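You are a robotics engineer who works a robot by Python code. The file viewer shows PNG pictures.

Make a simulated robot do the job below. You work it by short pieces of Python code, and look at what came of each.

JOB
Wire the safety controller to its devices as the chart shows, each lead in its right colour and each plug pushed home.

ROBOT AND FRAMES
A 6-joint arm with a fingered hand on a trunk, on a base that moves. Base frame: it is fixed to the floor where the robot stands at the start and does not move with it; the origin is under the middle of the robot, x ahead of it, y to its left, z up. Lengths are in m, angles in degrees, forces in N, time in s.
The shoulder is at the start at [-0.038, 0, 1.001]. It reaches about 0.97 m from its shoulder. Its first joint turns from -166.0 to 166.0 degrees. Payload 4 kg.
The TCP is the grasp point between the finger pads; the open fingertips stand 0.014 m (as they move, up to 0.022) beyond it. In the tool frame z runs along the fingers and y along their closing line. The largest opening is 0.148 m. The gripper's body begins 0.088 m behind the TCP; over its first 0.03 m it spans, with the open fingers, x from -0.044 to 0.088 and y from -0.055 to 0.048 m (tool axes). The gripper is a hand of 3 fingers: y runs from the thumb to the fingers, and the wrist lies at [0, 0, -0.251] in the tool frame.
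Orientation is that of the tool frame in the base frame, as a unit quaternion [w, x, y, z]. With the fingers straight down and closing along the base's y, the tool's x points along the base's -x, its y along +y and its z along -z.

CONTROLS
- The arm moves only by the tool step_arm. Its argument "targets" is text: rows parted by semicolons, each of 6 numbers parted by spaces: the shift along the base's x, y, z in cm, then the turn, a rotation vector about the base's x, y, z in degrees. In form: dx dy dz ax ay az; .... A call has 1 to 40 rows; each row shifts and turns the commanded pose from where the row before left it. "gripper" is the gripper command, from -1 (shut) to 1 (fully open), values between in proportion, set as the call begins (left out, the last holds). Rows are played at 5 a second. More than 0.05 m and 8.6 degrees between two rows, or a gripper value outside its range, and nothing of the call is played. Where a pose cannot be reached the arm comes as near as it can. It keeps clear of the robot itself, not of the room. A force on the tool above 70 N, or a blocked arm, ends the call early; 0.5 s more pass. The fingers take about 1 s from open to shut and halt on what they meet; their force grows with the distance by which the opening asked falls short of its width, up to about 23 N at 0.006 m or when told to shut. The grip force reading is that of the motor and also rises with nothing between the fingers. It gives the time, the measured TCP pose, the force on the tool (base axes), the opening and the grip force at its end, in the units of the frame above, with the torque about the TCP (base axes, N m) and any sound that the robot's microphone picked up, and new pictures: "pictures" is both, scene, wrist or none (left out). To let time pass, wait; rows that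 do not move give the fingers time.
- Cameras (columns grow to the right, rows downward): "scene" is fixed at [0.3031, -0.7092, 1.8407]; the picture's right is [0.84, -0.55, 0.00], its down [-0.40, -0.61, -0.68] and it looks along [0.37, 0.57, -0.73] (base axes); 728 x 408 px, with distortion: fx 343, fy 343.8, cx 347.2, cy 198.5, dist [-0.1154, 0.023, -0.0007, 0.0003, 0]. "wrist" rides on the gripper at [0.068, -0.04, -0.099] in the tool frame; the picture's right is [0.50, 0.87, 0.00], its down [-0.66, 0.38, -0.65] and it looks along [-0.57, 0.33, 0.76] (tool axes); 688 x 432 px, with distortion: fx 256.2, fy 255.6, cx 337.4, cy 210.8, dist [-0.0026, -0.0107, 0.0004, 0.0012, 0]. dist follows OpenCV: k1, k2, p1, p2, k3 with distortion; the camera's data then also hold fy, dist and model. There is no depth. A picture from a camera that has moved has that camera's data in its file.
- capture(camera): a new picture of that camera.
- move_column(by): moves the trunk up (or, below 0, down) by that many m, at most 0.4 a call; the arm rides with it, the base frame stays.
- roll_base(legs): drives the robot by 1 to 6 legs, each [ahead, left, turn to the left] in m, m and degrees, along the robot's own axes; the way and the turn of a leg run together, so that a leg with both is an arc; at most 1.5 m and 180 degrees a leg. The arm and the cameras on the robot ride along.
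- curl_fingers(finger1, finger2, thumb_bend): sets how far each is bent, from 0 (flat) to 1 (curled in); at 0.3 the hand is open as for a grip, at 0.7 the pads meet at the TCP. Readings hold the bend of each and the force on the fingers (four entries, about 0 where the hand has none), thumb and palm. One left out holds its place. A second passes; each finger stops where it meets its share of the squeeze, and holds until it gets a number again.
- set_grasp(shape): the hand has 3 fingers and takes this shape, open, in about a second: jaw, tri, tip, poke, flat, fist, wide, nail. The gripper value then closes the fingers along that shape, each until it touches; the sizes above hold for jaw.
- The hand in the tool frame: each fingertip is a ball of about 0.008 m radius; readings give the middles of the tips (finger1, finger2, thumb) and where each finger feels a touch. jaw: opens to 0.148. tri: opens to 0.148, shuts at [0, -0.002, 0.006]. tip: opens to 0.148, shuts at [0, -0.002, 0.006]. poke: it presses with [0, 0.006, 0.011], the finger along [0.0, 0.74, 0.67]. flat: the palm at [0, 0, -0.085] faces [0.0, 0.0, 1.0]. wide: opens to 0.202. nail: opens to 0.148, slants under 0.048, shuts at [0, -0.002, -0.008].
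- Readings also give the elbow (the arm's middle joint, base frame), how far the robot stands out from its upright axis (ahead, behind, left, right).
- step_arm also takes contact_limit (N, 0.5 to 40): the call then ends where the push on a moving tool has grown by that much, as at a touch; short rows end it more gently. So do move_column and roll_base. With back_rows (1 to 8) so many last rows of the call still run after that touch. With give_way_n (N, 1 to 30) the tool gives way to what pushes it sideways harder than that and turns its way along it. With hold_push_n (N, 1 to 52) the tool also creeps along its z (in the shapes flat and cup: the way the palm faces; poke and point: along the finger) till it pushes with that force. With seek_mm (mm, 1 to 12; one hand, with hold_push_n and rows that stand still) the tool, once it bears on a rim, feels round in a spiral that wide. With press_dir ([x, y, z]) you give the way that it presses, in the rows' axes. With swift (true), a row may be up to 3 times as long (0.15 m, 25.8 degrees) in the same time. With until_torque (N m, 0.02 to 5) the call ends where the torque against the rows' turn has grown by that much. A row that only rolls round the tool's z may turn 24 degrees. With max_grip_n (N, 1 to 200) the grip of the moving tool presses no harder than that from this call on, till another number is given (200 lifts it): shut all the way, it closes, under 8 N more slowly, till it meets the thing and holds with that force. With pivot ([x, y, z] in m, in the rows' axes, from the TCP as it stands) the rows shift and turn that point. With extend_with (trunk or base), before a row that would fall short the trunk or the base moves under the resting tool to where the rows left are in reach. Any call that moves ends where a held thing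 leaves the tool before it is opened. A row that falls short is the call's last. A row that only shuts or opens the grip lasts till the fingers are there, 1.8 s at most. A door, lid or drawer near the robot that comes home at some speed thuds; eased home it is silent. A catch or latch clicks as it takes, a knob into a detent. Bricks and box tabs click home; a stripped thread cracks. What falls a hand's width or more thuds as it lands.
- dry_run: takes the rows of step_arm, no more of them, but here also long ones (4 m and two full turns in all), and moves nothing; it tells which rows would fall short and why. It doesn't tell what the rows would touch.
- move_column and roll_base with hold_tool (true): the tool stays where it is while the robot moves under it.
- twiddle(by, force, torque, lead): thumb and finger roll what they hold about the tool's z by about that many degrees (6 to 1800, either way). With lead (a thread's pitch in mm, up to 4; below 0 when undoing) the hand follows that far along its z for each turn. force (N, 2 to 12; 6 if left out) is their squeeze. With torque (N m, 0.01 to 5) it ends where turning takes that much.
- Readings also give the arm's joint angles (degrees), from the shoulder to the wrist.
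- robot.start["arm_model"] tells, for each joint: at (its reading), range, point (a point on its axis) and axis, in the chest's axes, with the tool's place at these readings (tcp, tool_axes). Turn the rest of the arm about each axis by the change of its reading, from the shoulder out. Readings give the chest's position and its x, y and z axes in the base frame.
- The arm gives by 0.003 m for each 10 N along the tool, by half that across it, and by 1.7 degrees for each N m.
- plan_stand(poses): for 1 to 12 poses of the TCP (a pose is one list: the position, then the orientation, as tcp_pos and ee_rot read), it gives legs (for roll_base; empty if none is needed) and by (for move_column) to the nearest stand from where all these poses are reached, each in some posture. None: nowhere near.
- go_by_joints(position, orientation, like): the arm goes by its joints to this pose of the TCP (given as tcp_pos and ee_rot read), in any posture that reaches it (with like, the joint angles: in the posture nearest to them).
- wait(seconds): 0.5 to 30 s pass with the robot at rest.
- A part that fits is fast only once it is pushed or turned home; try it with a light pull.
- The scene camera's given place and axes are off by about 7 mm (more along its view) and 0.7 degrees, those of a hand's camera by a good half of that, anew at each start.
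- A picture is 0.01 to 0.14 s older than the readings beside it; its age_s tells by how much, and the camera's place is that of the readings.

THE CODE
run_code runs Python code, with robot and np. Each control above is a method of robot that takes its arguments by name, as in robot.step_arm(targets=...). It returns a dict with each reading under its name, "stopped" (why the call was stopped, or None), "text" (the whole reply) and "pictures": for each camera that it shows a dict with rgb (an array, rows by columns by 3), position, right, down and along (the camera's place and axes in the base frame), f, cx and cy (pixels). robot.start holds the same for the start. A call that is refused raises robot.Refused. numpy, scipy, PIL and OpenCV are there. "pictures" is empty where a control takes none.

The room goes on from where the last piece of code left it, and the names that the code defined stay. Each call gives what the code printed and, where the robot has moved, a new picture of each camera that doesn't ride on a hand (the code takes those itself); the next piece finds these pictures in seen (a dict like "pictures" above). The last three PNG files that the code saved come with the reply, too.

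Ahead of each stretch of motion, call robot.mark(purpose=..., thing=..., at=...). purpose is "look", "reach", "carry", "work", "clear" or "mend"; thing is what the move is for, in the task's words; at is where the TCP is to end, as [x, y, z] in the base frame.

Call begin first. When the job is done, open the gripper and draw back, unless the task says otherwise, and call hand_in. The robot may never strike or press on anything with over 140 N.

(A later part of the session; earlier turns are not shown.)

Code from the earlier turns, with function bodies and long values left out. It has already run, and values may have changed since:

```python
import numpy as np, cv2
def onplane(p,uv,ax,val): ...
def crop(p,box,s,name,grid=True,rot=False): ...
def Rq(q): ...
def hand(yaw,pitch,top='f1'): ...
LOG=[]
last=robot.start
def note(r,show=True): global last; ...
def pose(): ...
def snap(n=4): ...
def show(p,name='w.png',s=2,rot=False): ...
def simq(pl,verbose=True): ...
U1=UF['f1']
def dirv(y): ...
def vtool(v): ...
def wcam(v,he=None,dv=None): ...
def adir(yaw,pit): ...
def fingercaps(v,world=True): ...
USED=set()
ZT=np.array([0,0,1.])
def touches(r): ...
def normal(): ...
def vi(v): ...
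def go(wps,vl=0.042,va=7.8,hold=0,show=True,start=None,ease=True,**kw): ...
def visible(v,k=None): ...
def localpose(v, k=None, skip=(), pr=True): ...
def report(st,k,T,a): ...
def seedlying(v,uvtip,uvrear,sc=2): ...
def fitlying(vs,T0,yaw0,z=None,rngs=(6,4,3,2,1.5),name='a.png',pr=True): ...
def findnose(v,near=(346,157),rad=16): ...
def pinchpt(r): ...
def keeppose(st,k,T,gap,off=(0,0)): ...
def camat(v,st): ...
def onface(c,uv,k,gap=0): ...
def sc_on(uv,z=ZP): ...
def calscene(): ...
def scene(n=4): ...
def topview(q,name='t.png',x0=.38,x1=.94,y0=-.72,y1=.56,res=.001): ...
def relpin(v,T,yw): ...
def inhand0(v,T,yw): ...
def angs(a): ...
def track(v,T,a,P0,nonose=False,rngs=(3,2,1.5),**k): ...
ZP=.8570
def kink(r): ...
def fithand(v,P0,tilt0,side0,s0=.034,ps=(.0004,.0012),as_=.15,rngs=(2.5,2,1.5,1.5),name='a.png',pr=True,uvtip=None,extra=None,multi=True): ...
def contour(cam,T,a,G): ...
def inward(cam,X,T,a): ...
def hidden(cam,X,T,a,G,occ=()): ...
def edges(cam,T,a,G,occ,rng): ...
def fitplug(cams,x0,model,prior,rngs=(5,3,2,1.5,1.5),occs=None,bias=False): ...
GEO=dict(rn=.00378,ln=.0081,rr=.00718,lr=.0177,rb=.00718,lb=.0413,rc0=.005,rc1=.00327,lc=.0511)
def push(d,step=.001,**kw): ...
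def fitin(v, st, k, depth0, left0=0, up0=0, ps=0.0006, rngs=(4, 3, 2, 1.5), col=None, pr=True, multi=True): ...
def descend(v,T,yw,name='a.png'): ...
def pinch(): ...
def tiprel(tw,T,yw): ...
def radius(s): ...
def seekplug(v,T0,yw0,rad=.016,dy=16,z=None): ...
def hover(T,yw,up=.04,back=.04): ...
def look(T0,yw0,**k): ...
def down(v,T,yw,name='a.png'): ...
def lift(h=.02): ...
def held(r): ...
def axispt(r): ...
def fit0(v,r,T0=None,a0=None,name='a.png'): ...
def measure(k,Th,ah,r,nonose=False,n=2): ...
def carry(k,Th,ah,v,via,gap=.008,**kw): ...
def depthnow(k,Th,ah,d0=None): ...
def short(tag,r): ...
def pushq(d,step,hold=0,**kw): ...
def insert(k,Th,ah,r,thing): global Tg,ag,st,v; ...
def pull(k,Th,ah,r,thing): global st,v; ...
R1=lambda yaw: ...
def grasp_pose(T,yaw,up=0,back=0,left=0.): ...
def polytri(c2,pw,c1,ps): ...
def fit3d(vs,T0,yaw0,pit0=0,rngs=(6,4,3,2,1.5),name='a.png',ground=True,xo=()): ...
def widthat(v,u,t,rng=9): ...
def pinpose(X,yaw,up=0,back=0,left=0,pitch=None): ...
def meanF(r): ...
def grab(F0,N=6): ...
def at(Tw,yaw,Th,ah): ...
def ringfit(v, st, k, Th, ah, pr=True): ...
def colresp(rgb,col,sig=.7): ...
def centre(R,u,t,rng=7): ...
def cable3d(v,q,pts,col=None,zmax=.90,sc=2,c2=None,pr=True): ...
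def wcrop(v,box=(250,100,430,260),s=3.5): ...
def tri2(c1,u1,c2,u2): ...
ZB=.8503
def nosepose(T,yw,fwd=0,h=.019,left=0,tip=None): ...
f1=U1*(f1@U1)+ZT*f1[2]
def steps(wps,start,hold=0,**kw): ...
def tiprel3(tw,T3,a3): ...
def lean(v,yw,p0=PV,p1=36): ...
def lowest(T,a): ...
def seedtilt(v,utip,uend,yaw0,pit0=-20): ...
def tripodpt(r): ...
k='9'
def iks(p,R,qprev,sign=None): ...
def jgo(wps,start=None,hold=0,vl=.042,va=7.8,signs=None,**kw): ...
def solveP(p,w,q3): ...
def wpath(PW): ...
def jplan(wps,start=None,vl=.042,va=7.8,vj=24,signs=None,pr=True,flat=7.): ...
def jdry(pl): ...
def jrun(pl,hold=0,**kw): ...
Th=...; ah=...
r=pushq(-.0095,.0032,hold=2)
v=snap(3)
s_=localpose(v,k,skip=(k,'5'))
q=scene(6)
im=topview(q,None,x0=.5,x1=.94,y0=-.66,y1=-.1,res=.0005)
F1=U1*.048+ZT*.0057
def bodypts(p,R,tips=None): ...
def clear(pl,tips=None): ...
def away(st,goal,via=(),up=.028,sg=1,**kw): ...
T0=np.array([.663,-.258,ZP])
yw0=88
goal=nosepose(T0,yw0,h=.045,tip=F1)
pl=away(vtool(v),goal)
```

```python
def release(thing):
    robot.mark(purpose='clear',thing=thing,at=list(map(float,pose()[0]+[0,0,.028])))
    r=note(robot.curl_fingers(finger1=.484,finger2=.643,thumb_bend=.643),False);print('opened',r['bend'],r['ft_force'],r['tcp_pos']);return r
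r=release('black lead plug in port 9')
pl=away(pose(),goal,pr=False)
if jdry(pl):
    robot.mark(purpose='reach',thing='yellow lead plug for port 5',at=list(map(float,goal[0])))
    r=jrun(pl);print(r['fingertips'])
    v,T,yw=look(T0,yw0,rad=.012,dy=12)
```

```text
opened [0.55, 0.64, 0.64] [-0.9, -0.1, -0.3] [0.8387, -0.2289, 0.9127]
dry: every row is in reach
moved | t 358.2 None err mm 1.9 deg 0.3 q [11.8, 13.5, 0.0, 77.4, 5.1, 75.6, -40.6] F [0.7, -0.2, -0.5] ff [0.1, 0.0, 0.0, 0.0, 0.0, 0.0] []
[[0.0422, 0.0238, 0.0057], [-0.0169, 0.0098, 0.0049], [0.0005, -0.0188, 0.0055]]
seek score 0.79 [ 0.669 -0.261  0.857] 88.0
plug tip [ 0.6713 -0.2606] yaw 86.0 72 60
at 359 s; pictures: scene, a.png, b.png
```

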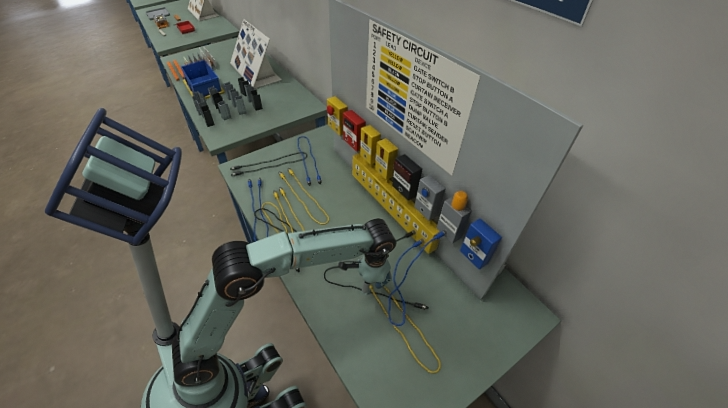

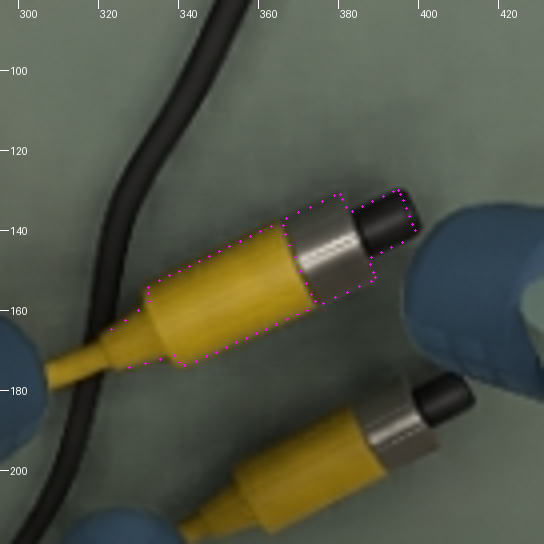

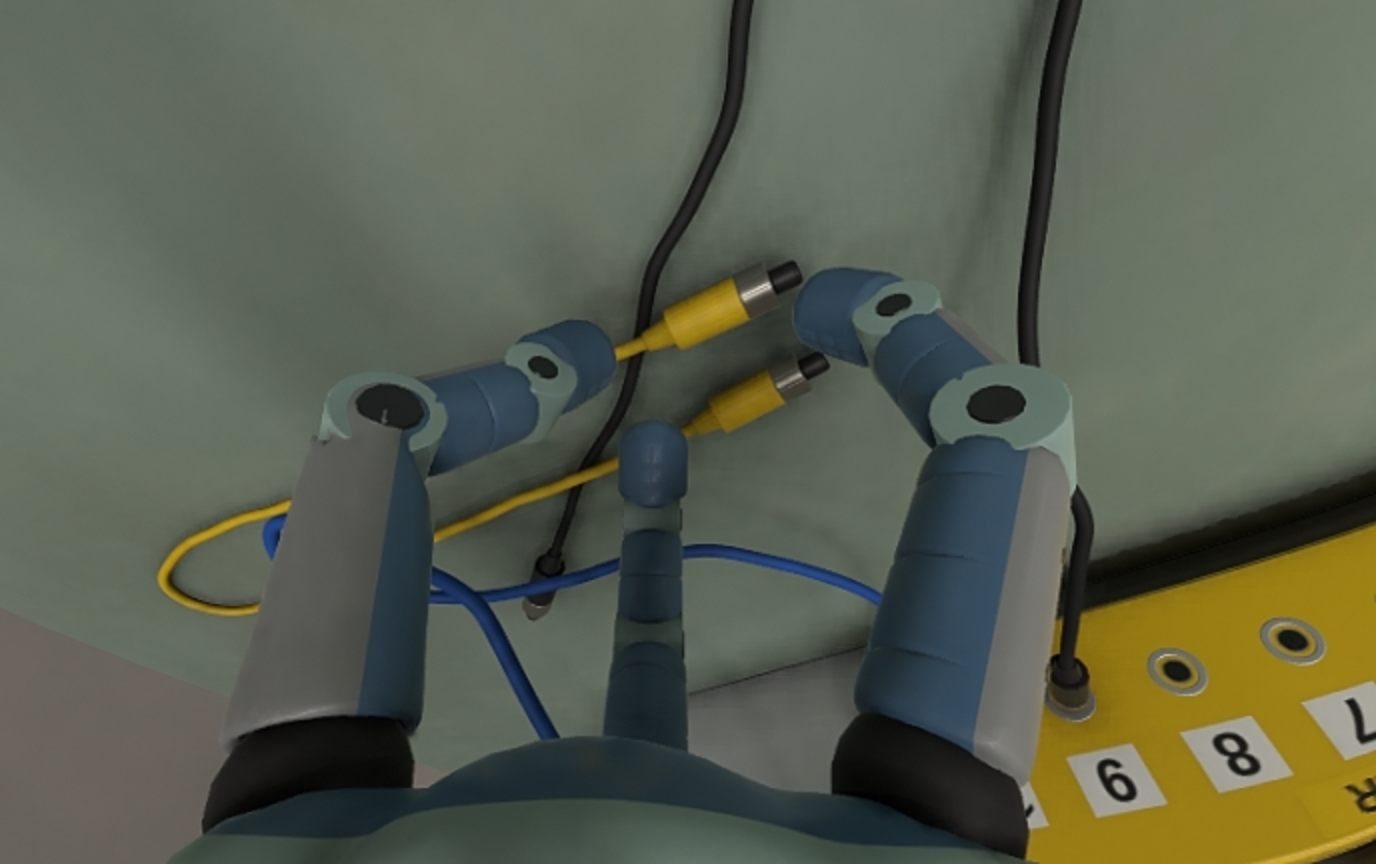

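```python
Tn,ywn=T,yw
Tf,ywf=seedlying(v,(828,362),(690,430));Tf,ywf=fitlying([v],Tf,ywf,rngs=(3,2,1.5,1.5))
q=scene(4)
print('beacon strand');Xb=cable3d(v,q,[(548,730),(525,690),(500,640),(475,600),(440,577)],col='blue',zmax=1.02)
print('port10 strand');Xb2=cable3d(v,q,[(870,595),(800,568),(720,550),(600,572),(520,592),(450,597)],col='blue',zmax=.93)
c=wcam(v)
print('black',onplane(c,np.array([(700,180),(655,270),(640,330),(625,400),(590,460),(565,520)])/2,2,ZB+.0022).round(3))
crop(q,(340,230,460,350),7,'s.png')
```

```text
plug tip [ 0.7072 -0.2654] yaw 92.8 54 52
beacon strand
[ 0.6999 -0.3645  0.956 ] span mm 2 dia 3.8
[ 0.7016 -0.377   0.9425] span mm 2 dia 4.4
[ 0.69   -0.3787  0.932 ] span mm 4 dia 4.5
[ 0.7025 -0.4119  0.902 ] span mm 6 dia 6.7
[ 0.6687 -0.3848  0.9205] span mm 6 dia 4.0
port10 strand
[ 0.8574 -0.2976  0.8625] span mm 7 dia 6.1
[ 0.8056 -0.3173  0.8675] span mm 4 dia 5.6
[ 0.736 -0.326  0.895] span mm 5 dia 4.1
[ 0.7161 -0.3649  0.8995] span mm 4 dia 4.1
[ 0.6905 -0.3748  0.917 ] span mm 4 dia 3.6
[ 0.6976 -0.4208  0.899 ] span mm 7 dia 1.4
black [[ 0.634 -0.273  0.852]
 [ 0.65  -0.298  0.852]
 [ 0.665 -0.314  0.852]
 [ 0.687 -0.335  0.852]
 [ 0.705 -0.366  0.852]
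 [ 0.73  -0.399  0.852]]
at 361 s; pictures: a.png, s.png
```

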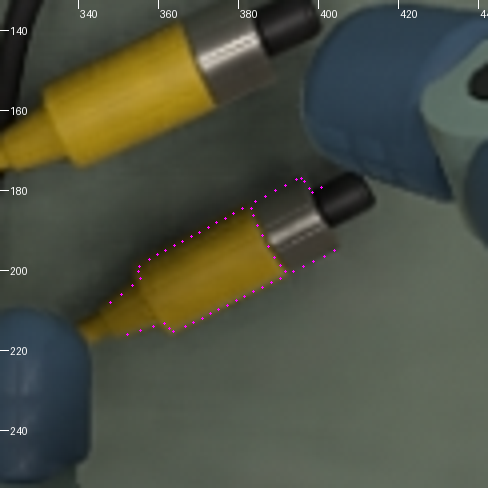

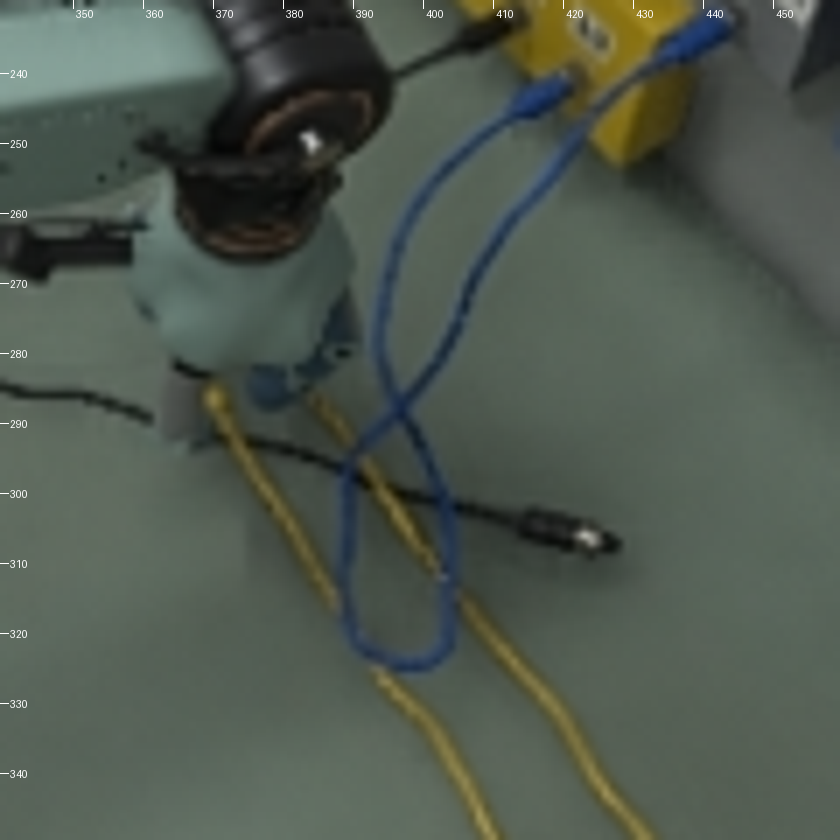

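```python
T,yw=Tn,ywn;PV=89.5
f1=np.array(last['fingertips'][0]);f1=(f1+F1)/2
g=nosepose(T,yw,-.0016,h=.024,tip=f1)
r=go([(g[0]+[0,0,.007],g[1]),g],vl=.012,start=vtool(v),hold=1,show=False)
v=snap(3);T,yw=fitlying([v],T,yw,rngs=(3,2,1.5,1.5));pp,RR=vtool(v);tiprel(pp+v['tips']@RR.T,T,yw);show(v,'b.png')
```

```text
plug tip [ 0.6709 -0.2601] yaw 85.8 59 50
f1 s 2.1 left 0.6 up 16.6
f2 s 60.2 left -17.3 up 16.8
th s 59.7 left 16.2 up 16.1
at 365 s; pictures: scene, a.png, b.png
```

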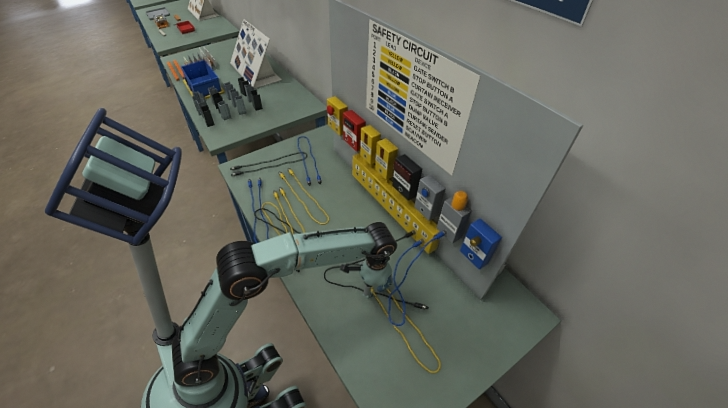

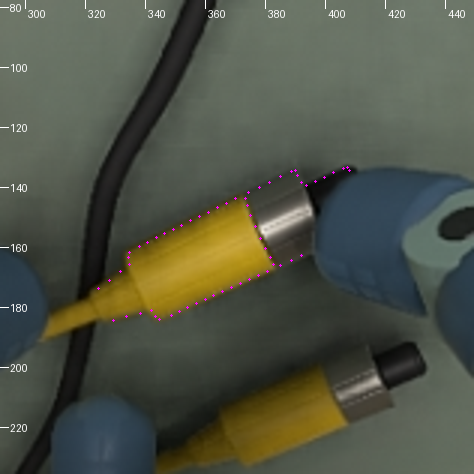

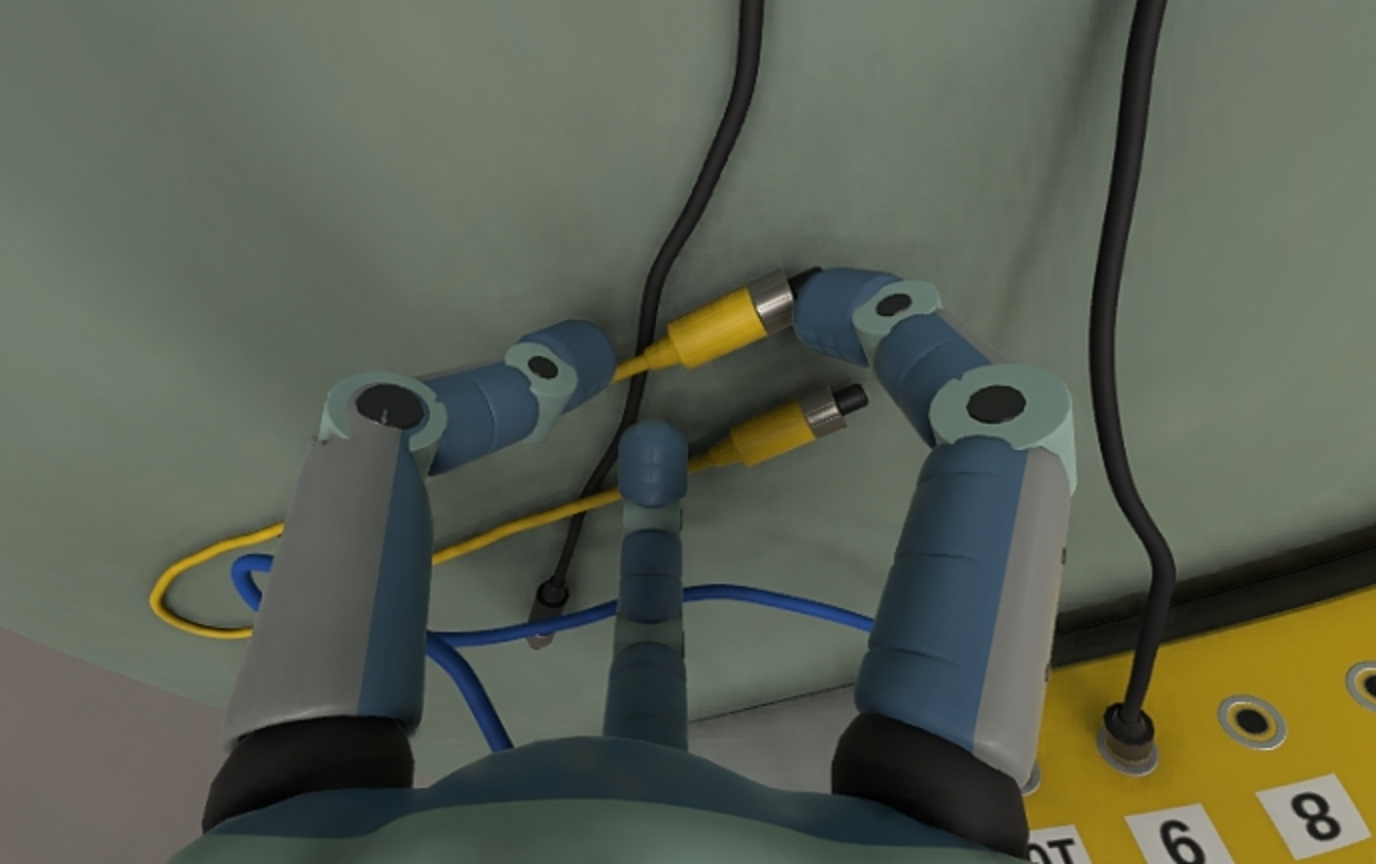

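```python
def press(v,T,yw,f1,hs=((-.0016,.0205),(-.0014,.0178),(.0002,.0156),(.002,.0135))):
    r=steps([nosepose(T,yw,f,h,tip=f1) for f,h in hs],vtool(v),hold=2);print('pressed',r['finger forces'],r['ft_force'],r['tcp_pos'],r['stopped'])
    v=snap(3);T3,y3,p3=fit3d([v],T+dirv(yw)*.001-[0,0,.0025],yw,-17,rngs=(5,4,3,2,1.5));pp,RR=vtool(v);tiprel3(pp+v['tips']@RR.T,T3,adir(*np.radians([y3,p3])));show(v,'b.png');return r,v,T3,y3,p3
r,v,T3,y3,p3=press(v,T,yw,f1)
```

```text
pressed [0.0, 0.0, 0.1, 0.0, 0.0, 0.0] [0.0, -0.4, 0.0] [0.6668, -0.3071, 0.8693] None
tip [ 0.6706 -0.2571  0.8569] yaw 87.0 pitch -0.8 29 29 cone [ 0.6682 -0.3041  0.8575]
f1 s 0.2 left -0.0 up 7.4
f2 s 60.9 left -15.7 up 6.2
th s 59.5 left 17.8 up 5.7
at 367 s; pictures: scene, a.png, b.png
```

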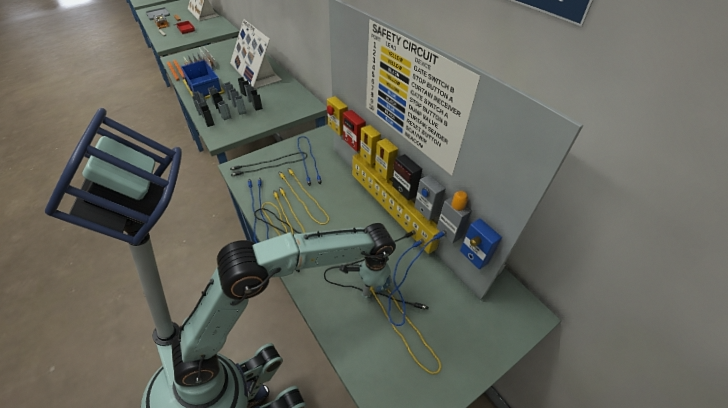

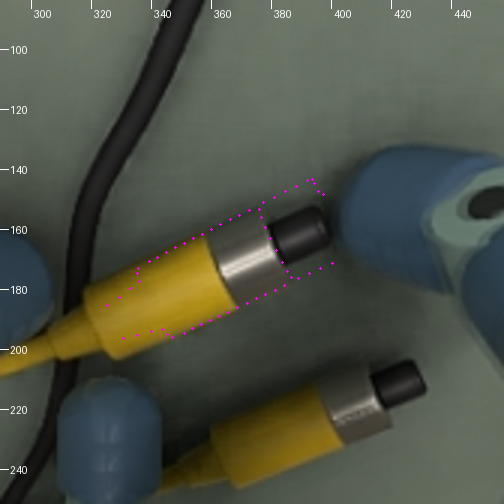

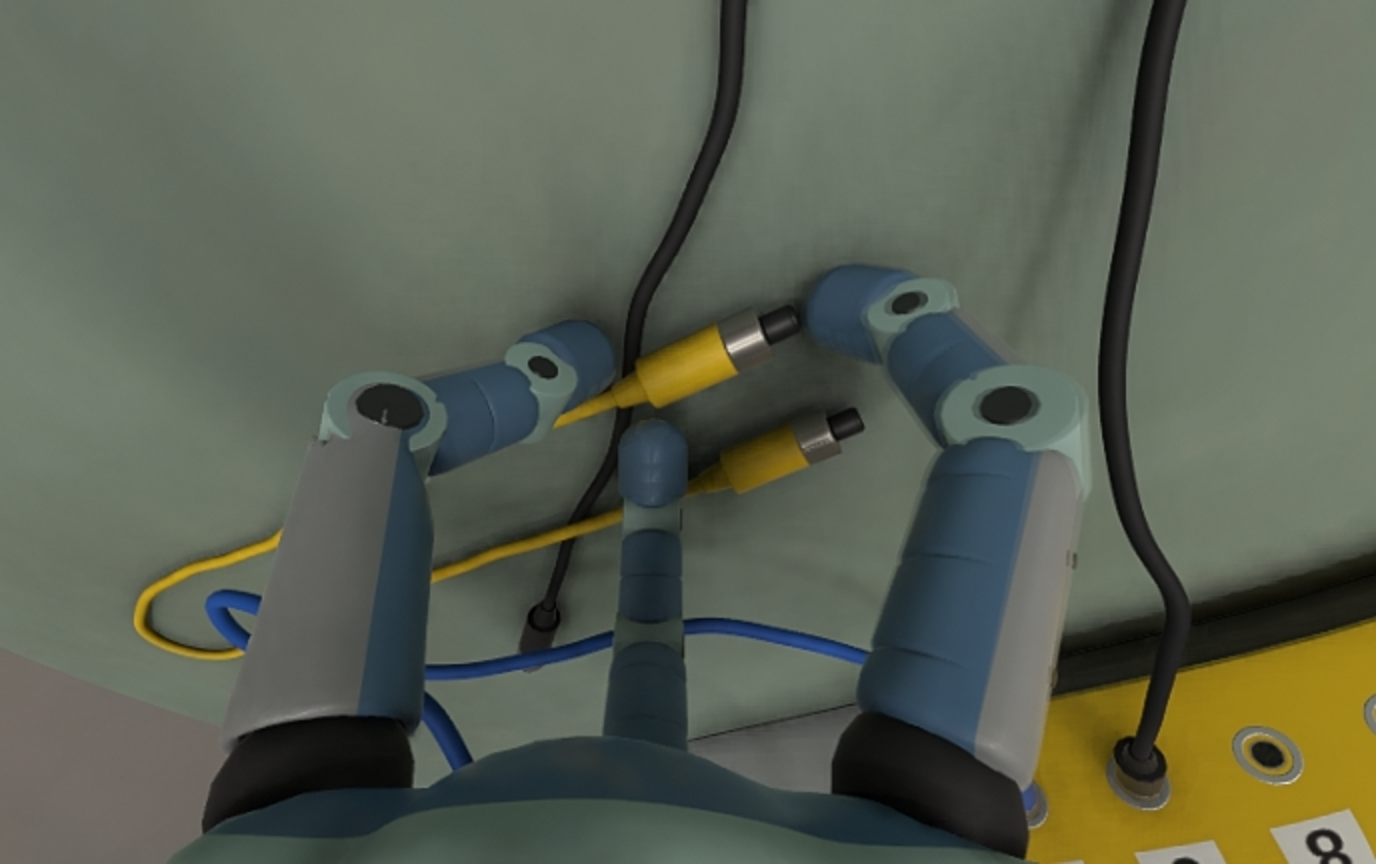

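```python
T,yw=seedlying(v,(800,318),(615,398));T,yw=fitlying([v],T,yw,rngs=(3,2,1.5,1.5));pp,RR=vtool(v);tiprel(pp+v['tips']@RR.T,T,yw);print(v['tips'],last['bend'],GEO)
```

```text
plug tip [ 0.6708 -0.2674] yaw 85.6 65 52
f1 s -10.2 left 0.9 up 7.3
f2 s 50.2 left -16.2 up 6.9
th s 49.5 left 17.2 up 6.4
[[ 0.0439  0.0253  0.0049]
 [-0.0169  0.0098  0.0049]
 [ 0.0005 -0.0188  0.0055]] [0.48, 0.64, 0.64] {'rn': 0.00378, 'ln': 0.0081, 'rr': 0.00718, 'lr': 0.0177, 'rb': 0.00718, 'lb': 0.0413, 'rc0': 0.005, 'rc1': 0.00327, 'lc': 0.0511}
at 367 s; pictures: a.png
```

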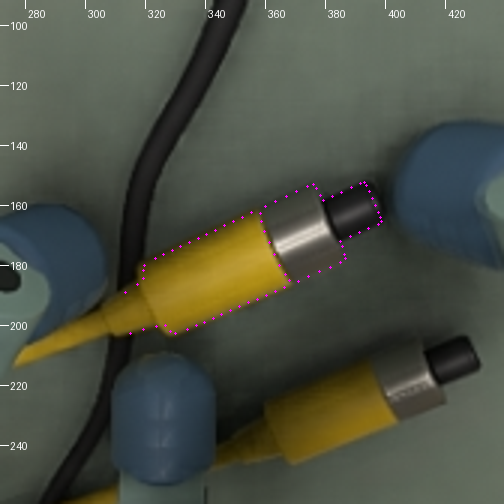

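```python
PV=80.;CF1=.535;F1=U1*.038+ZT*.006
def ringpose(T,yw,s=.0065,h=.025,tip=None,left=0):
    R=hand(yw,PV);tip=F1 if tip is None else tip
    return np.r_[T[:2],ZB+h]-dirv(yw)*s+dirv(yw+90)*left-R@tip,R
g=ringpose(T,yw,h=.026)
robot.mark(purpose='mend',thing='yellow lead plug for port 5',at=list(map(float,g[0])))
r=go([(vtool(v)[0]+[0,0,.008],vtool(v)[1]),g],vl=.01,va=5,start=vtool(v),show=False)
r=note(robot.curl_fingers(finger1=CF1),False);print(r['fingertips'],r['bend'],r['finger forces'])
v=snap(3);T,yw=fitlying([v],T,yw,rngs=(3,2,1.5,1.5));pp,RR=vtool(v);tiprel(pp+v['tips']@RR.T,T,yw);show(v,'b.png')
```

```text
[[0.035, 0.0202, 0.006], [-0.0169, 0.0098, 0.0049], [0.0005, -0.0188, 0.0055]] [0.53, 0.64, 0.64] [0.0, 0.0, 0.0, 0.1, 0.1, 0.0]
plug tip [ 0.6716 -0.2672] yaw 85.6 63 45
f1 s 4.6 left -0.9 up 20.7
f2 s 54.2 left -17.8 up 13.2
th s 53.2 left 15.7 up 12.6
at 370 s; pictures: scene, a.png, b.png
```

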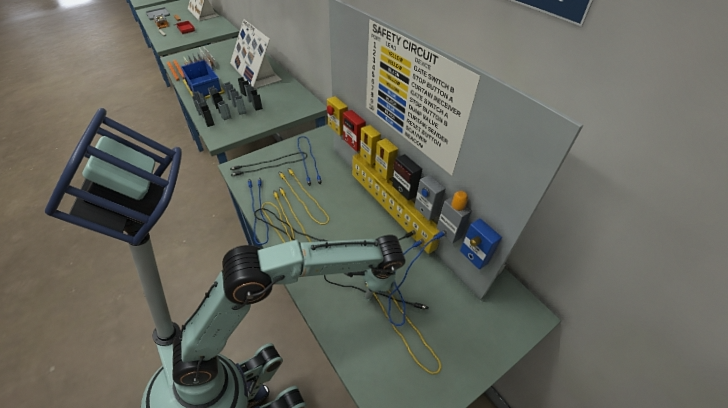

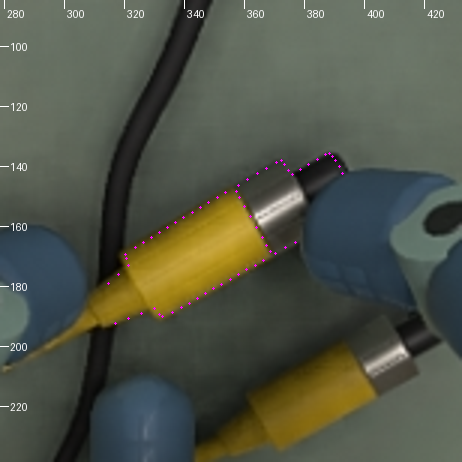

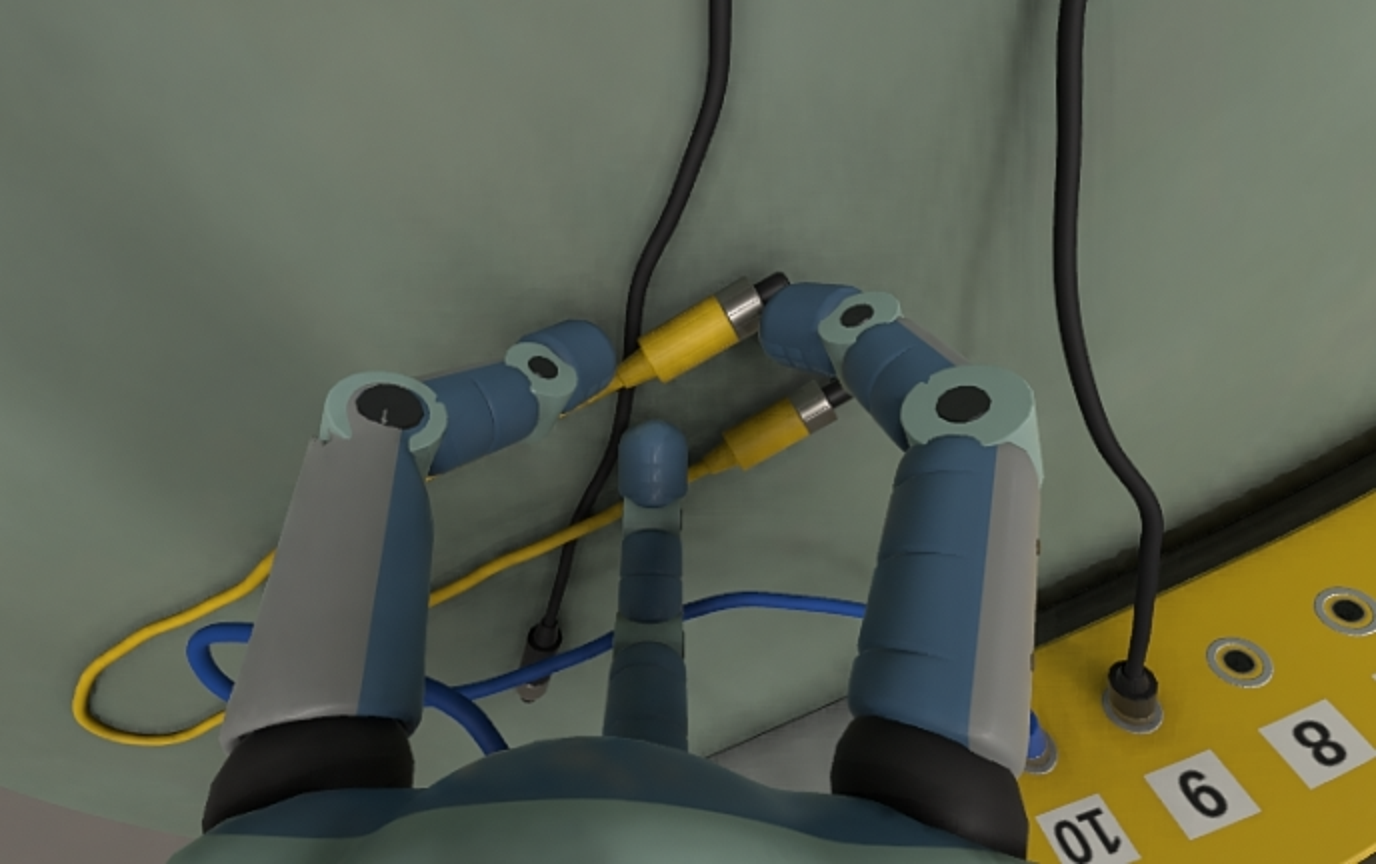

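```python
f1=np.array(last['fingertips'][0])*.6+F1*.4
def tipup(v,T,yw,f1,dh=0.,hs=((.0068,.0232),(.0068,.0203),(.0064,.0197),(.0042,.0195),(.0018,.0192),(-.0004,.0188))):
    r=steps([ringpose(T,yw,s,h+dh,tip=f1) for s,h in hs],vtool(v),hold=1);print('pressed',r['finger forces'],r['ft_force'],r['tcp_pos'],r['stopped'],r['fingertips'][0],touches(r))
    v=snap(3);T3,y3,p3=fit3d([v],T+dirv(yw)*.002-[0,0,.0028],yw,-20,rngs=(5,4,3,2,1.5));pp,RR=vtool(v);tiprel3(pp+v['tips']@RR.T,T3,adir(*np.radians([y3,p3])));show(v,'b.png');return r,v,T3,y3,p3
r,v,T3,y3,p3=tipup(v,T,yw,f1)
```

```text
pressed [3.0, 0.0, 0.1, 0.0, 0.1, 0.0] [-0.2, -0.7, 3.6] [0.6669, -0.3054, 0.8685] None [0.0339, 0.019, 0.0062] [[0.0327, 0.0168, 0.0108], None, None]
tip [ 0.6693 -0.2645  0.8534] yaw 80.8 pitch -22.9 72 70 cone [ 0.6624 -0.3073  0.8717]
f1 s 7.6 left 0.1 up 12.6
f2 s 47.4 left -21.2 up -12.5
th s 49.1 left 12.3 up -13.4
at 374 s; pictures: scene, a.png, b.png
```

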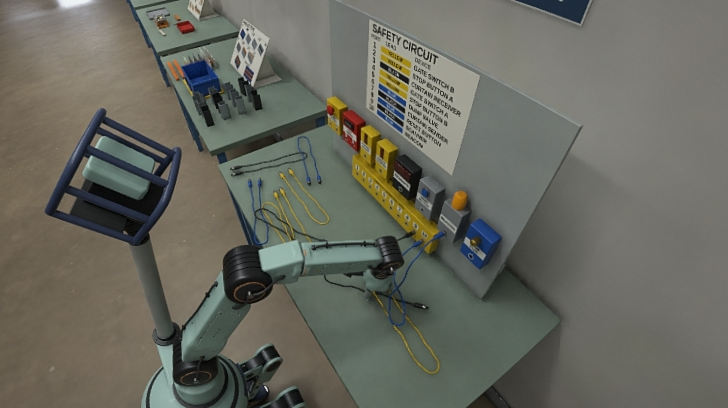

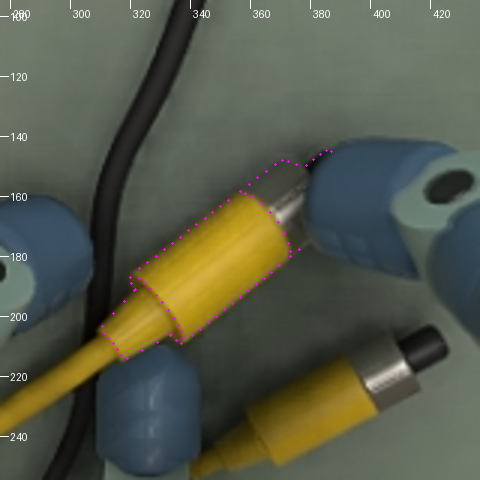

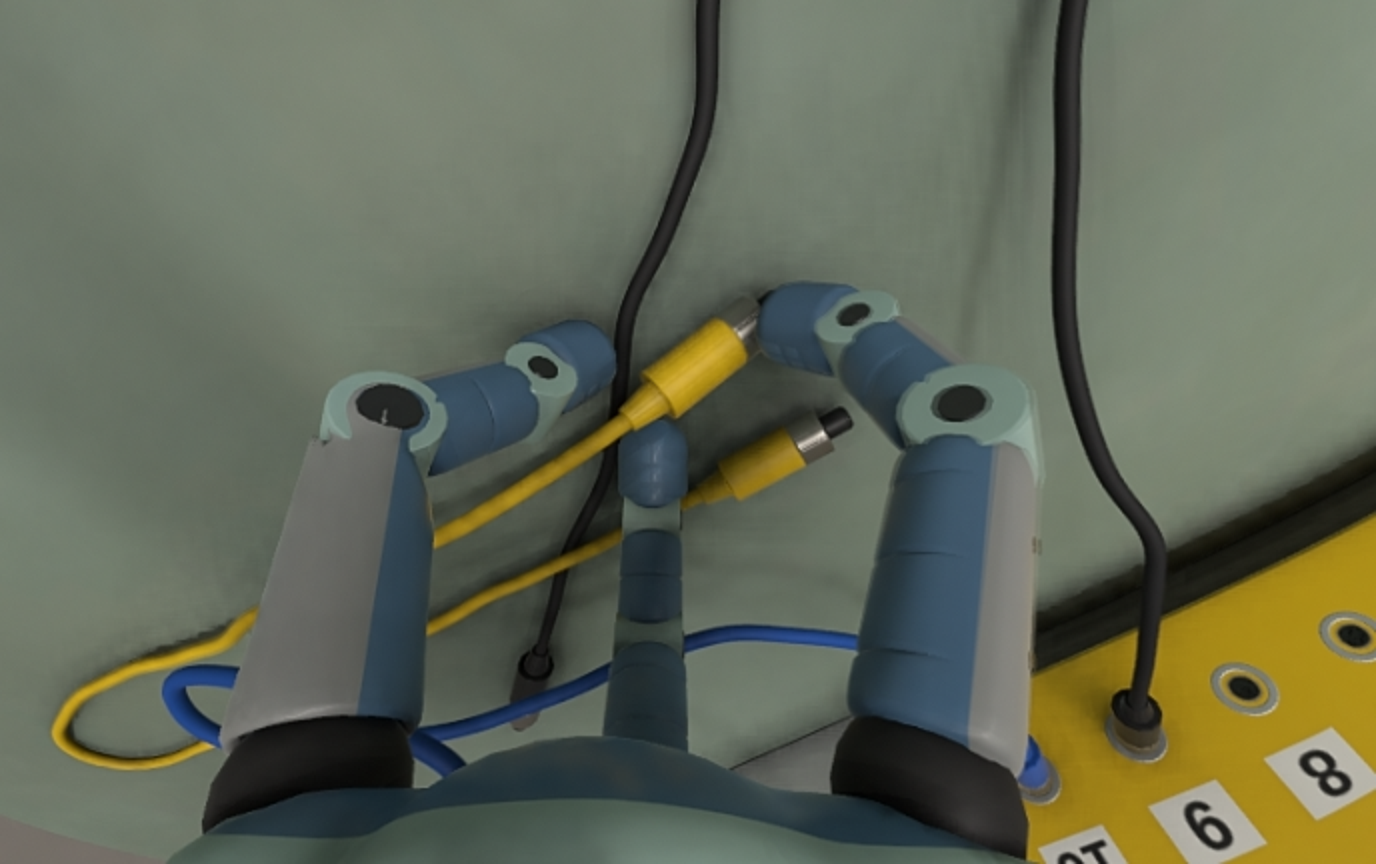

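```python
def lean(v,yw,p1=36,dyaw=0,fwd=.002,up=.006,**kw):
    pp,RR=v if isinstance(v,tuple) else vtool(v);M=np.array([-.0035,-.002,.006]);X=pp+RR@M;wps=[];p0=PV
    n=int(np.ceil(np.hypot(p0-p1,dyaw*1.1)/7.9+1));sp_=np.ones(n);sp_[0]=sp_[-1]=.5
    for f in np.cumsum(sp_)/sp_.sum():
        R=hand(yw+dyaw*f,p0+(p1-p0)*f);wps.append((X+(dirv(yw)*fwd+[0,0,up])*f-R@M,R))
    lean.pl=(wps,(pp,RR))
    return lean.pl
pl=lean(v,yw,dyaw=-17);simq(pl);ok=jdry(pl)
if ok:
    r=note(robot.curl_fingers(finger2=.715,thumb_bend=.715),False);print(r['fingertips'],r['finger forces'],r['ft_force'])
    if r['finger forces'][0]>.8 and max(r['finger forces'][1],r['finger forces'][4])<1.5:
        robot.mark(purpose='reach',thing='yellow lead plug for port 5',at=list(map(float,pl[0][-1][0])))
        r=jrun(lean(pose(),yw,dyaw=-17))
    v=snap(3);show(v,'b.png');print(r['fingertips'])
```

```text
n 8 q end [ 33.  21.  90.  61.  82. -65.] min [ 17.  17.  79.  18.  74. -65.] max [ 33.  21.  90.  61.  82. -46.] maxstep [3. 1. 3. 7. 1. 3.] err 0.000
dry: every row is in reach
[[0.0325, 0.0182, 0.0058], [-0.0123, 0.0093, 0.0078], [0.0004, -0.0039, 0.0029]] [0.0, 10.6, 0.0, 0.0, 5.7, 0.1] [-1.5, -0.3, 5.0]
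[[0.0325, 0.0182, 0.0058], [-0.0123, 0.0093, 0.0078], [0.0004, -0.0039, 0.0029]]
at 378 s; pictures: scene, b.png
```

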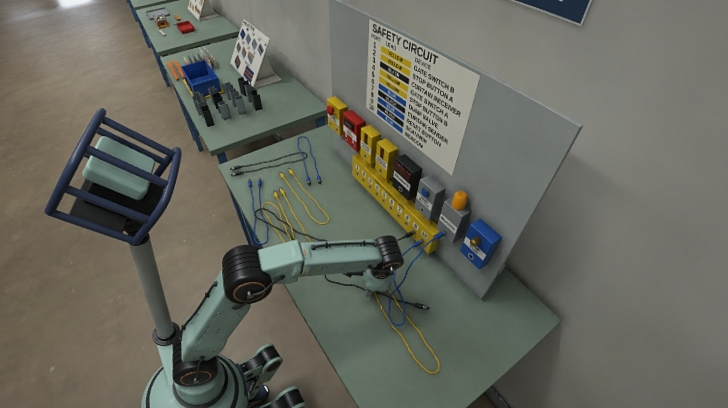

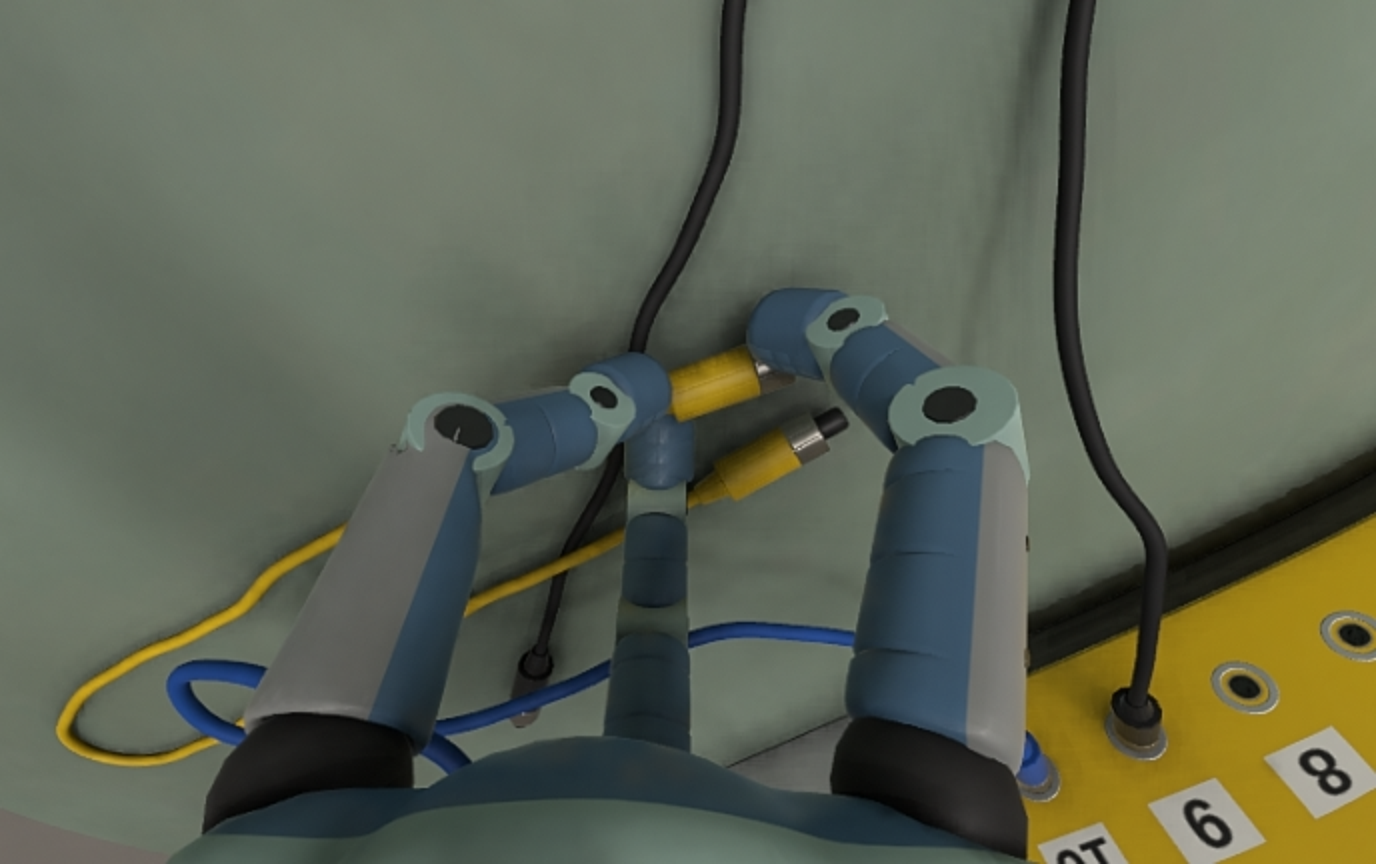

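```python
robot.mark(purpose='mend',thing='yellow lead plug for port 5',at=list(map(float,pose()[0]+[0,0,.007])))
r=note(robot.curl_fingers(finger2=.643,thumb_bend=.643),False);print(r['fingertips'],r['finger forces'],r['ft_force'])
v=snap(3);show(v,'b.png')
```

```text
[[0.0339, 0.0198, 0.006], [-0.0123, 0.0093, 0.0078], [-0.0006, -0.019, 0.0057]] [0.1, 4.7, 0.0, 0.0, 0.0, 0.0] [1.9, -1.0, 6.0]
at 379 s; pictures: scene, b.png
```

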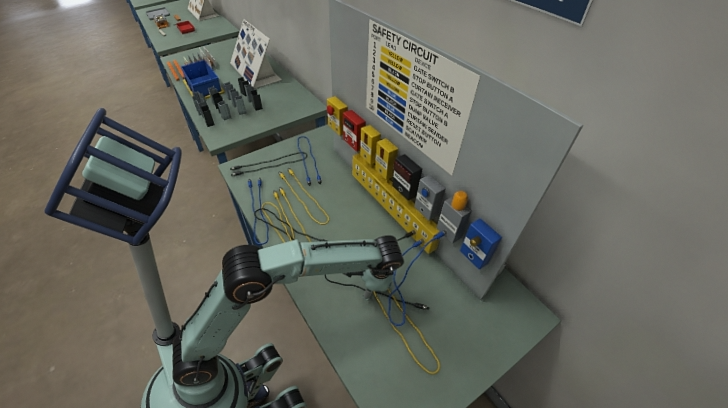

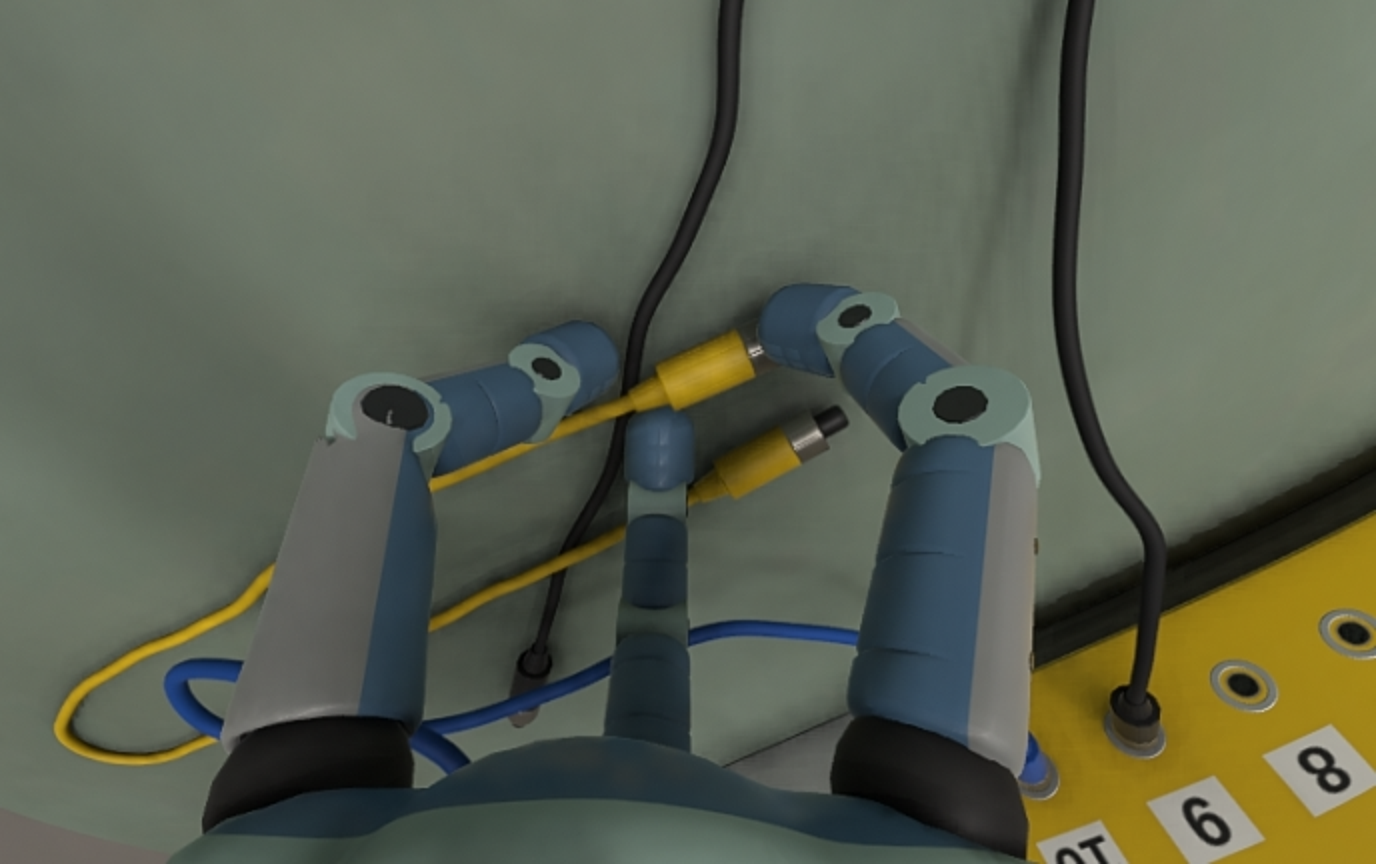

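```python
for r_ in LOG[-4:]:
    p_,R_=np.array(r_['tcp_pos']),Rq(r_['ee_rot']);tp=p_+np.array(r_['fingertips'])@R_.T;tc=touches(r_)
    print(r_['time'],r_['finger forces'],r_['ft_force'],'tip heights',((tp[:,2]-ZB)*1e3).round(1))
    if tc:
        for i,t_ in enumerate(tc):
            if t_ is not None: w=p_+R_@np.array(t_);print('   touch',i,'height %.1f'%((w[2]-ZB)*1e3),'from centre',((w-tp[i])*1e3).round(1))
for r_ in LOG:
    if r_.get('time') in(327.1,328.4,330.8,332.1,324.6):
        p_,R_=np.array(r_['tcp_pos']),Rq(r_['ee_rot']);tp=p_+np.array(r_['fingertips'])@R_.T;tc=touches(r_)
        print(r_['time'],r_['finger forces'],r_['ft_force'],'tip heights',((tp[:,2]-ZB)*1e3).round(1))
        if tc:
            for i,t_ in enumerate(tc):
                if t_ is not None: w=p_+R_@np.array(t_);print('   touch',i,'height %.1f'%((w[2]-ZB)*1e3),'from centre',((w-tp[i])*1e3).round(1))
T,yw=seedlying(v,(815,335),(632,403));T,yw=fitlying([v],T,yw,rngs=(5,3,2,1.5,1.5));pp,RR=vtool(v);tiprel(pp+v['tips']@RR.T,T,yw)
```

```text
369.5 [0.0, 0.0, 0.0, 0.1, 0.1, 0.0] [-0.2, -0.4, -0.5] tip heights [27.  19.5 19. ]
373.8 [3.0, 0.0, 0.1, 0.0, 0.1, 0.0] [-0.2, -0.7, 3.6] tip heights [19.2 11.5 11.3]
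   touch 0 height 14.3 from centre [-1.4 -1.2 -4.9]
377.6 [0.0, 10.6, 0.0, 0.0, 5.7, 0.1] [-1.5, -0.3, 5.0] tip heights [19.4  9.7 15.4]
   touch 1 height 6.3 from centre [-4.   1.4 -3.3]
   touch 2 height 12.0 from centre [ 5.9 -0.5 -3.4]
378.9 [0.1, 4.7, 0.0, 0.0, 0.0, 0.0] [1.9, -1.0, 6.0] tip heights [19.4  9.6 11.1]
   touch 1 height 0.4 from centre [-3.  -2.  -9.2]
324.6 [1.4, 0.1, 0.1, 0.1, 0.0, 0.0] [0.8, -0.7, 2.2] tip heights [14.5 11.6 11.6]
   touch 0 height 9.4 from centre [-5.5  0.2 -5.1]
327.1 [2.2, 2.8, 0.0, 0.0, 4.8, 0.0] [-1.9, 0.4, 2.5] tip heights [11.4  9.6 10.3]
   touch 0 height 10.2 from centre [-6.8  0.4 -1.2]
   touch 1 height 7.9 from centre [ 1.8  6.2 -1.7]
   touch 2 height 9.3 from centre [ 4.4 -3.3 -1. ]
328.4 [0.1, 2.9, 0.0, 0.1, 0.0, 0.0] [-0.8, -0.2, 3.1] tip heights [11.3  8.   8.9]
   touch 1 height -0.5 from centre [-2.1  3.2 -8.5]
330.8 [4.3, 0.0, 0.1, 0.0, 0.1, 0.0] [2.8, 0.1, 4.0] tip heights [15.2 12.5 12.8]
   touch 0 height 11.5 from centre [-2.1  1.  -3.7]
332.1 [2.1, 0.1, 0.0, 0.0, 0.0, 0.1] [0.1, -0.4, 1.9] tip heights [14.5 10.4 10.9]
   touch 0 height 8.5 from centre [-4.2  1.3 -6. ]
plug tip [ 0.6804 -0.2627] yaw 77.6 42 39
f1 s 6.3 left 9.5 up 13.6
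f2 s 48.3 left -10.3 up 3.8
th s 56.7 left 19.2 up 5.3
at 379 s; pictures: a.png
```

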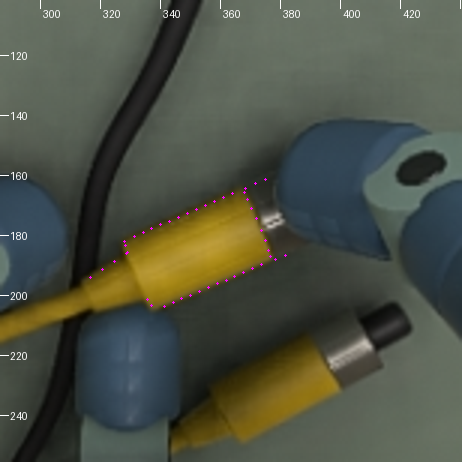

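```python
PV=83.;CF1=.51;CP=.655;F1=U1*.043+ZT*.006
pp,RR=vtool(v);g=ringpose(np.array([.677,-.2635,ZP]),84,h=.028)
r=go([(pp+[0,0,.007],RR),g],vl=.007,va=5,start=(pp,RR),show=False)
r=note(robot.curl_fingers(finger1=CF1,finger2=CP,thumb_bend=CP),False);print(r['fingertips'],r['bend'],r['finger forces'])
v,T,yw=look(np.array([.679,-.263]),82,rad=.01,dy=12);pp,RR=vtool(v);tiprel(pp+v['tips']@RR.T,T,yw)
```

```text
[[0.0373, 0.0203, 0.0068], [-0.0145, 0.0093, 0.0056], [0.0004, -0.0172, 0.0063]] [0.51, 0.65, 0.65] [0.0, 0.0, 0.0, 0.0, 0.0, 0.0]
seek score 0.76 [ 0.676 -0.264  0.857] 86.0
plug tip [ 0.6793 -0.2613] yaw 81.5 60 59
f1 s 7.8 left 0.7 up 18.4
f2 s 57.2 left -17.9 up 13.4
th s 58.8 left 12.4 up 12.7
at 385 s; pictures: scene, a.png, b.png
```

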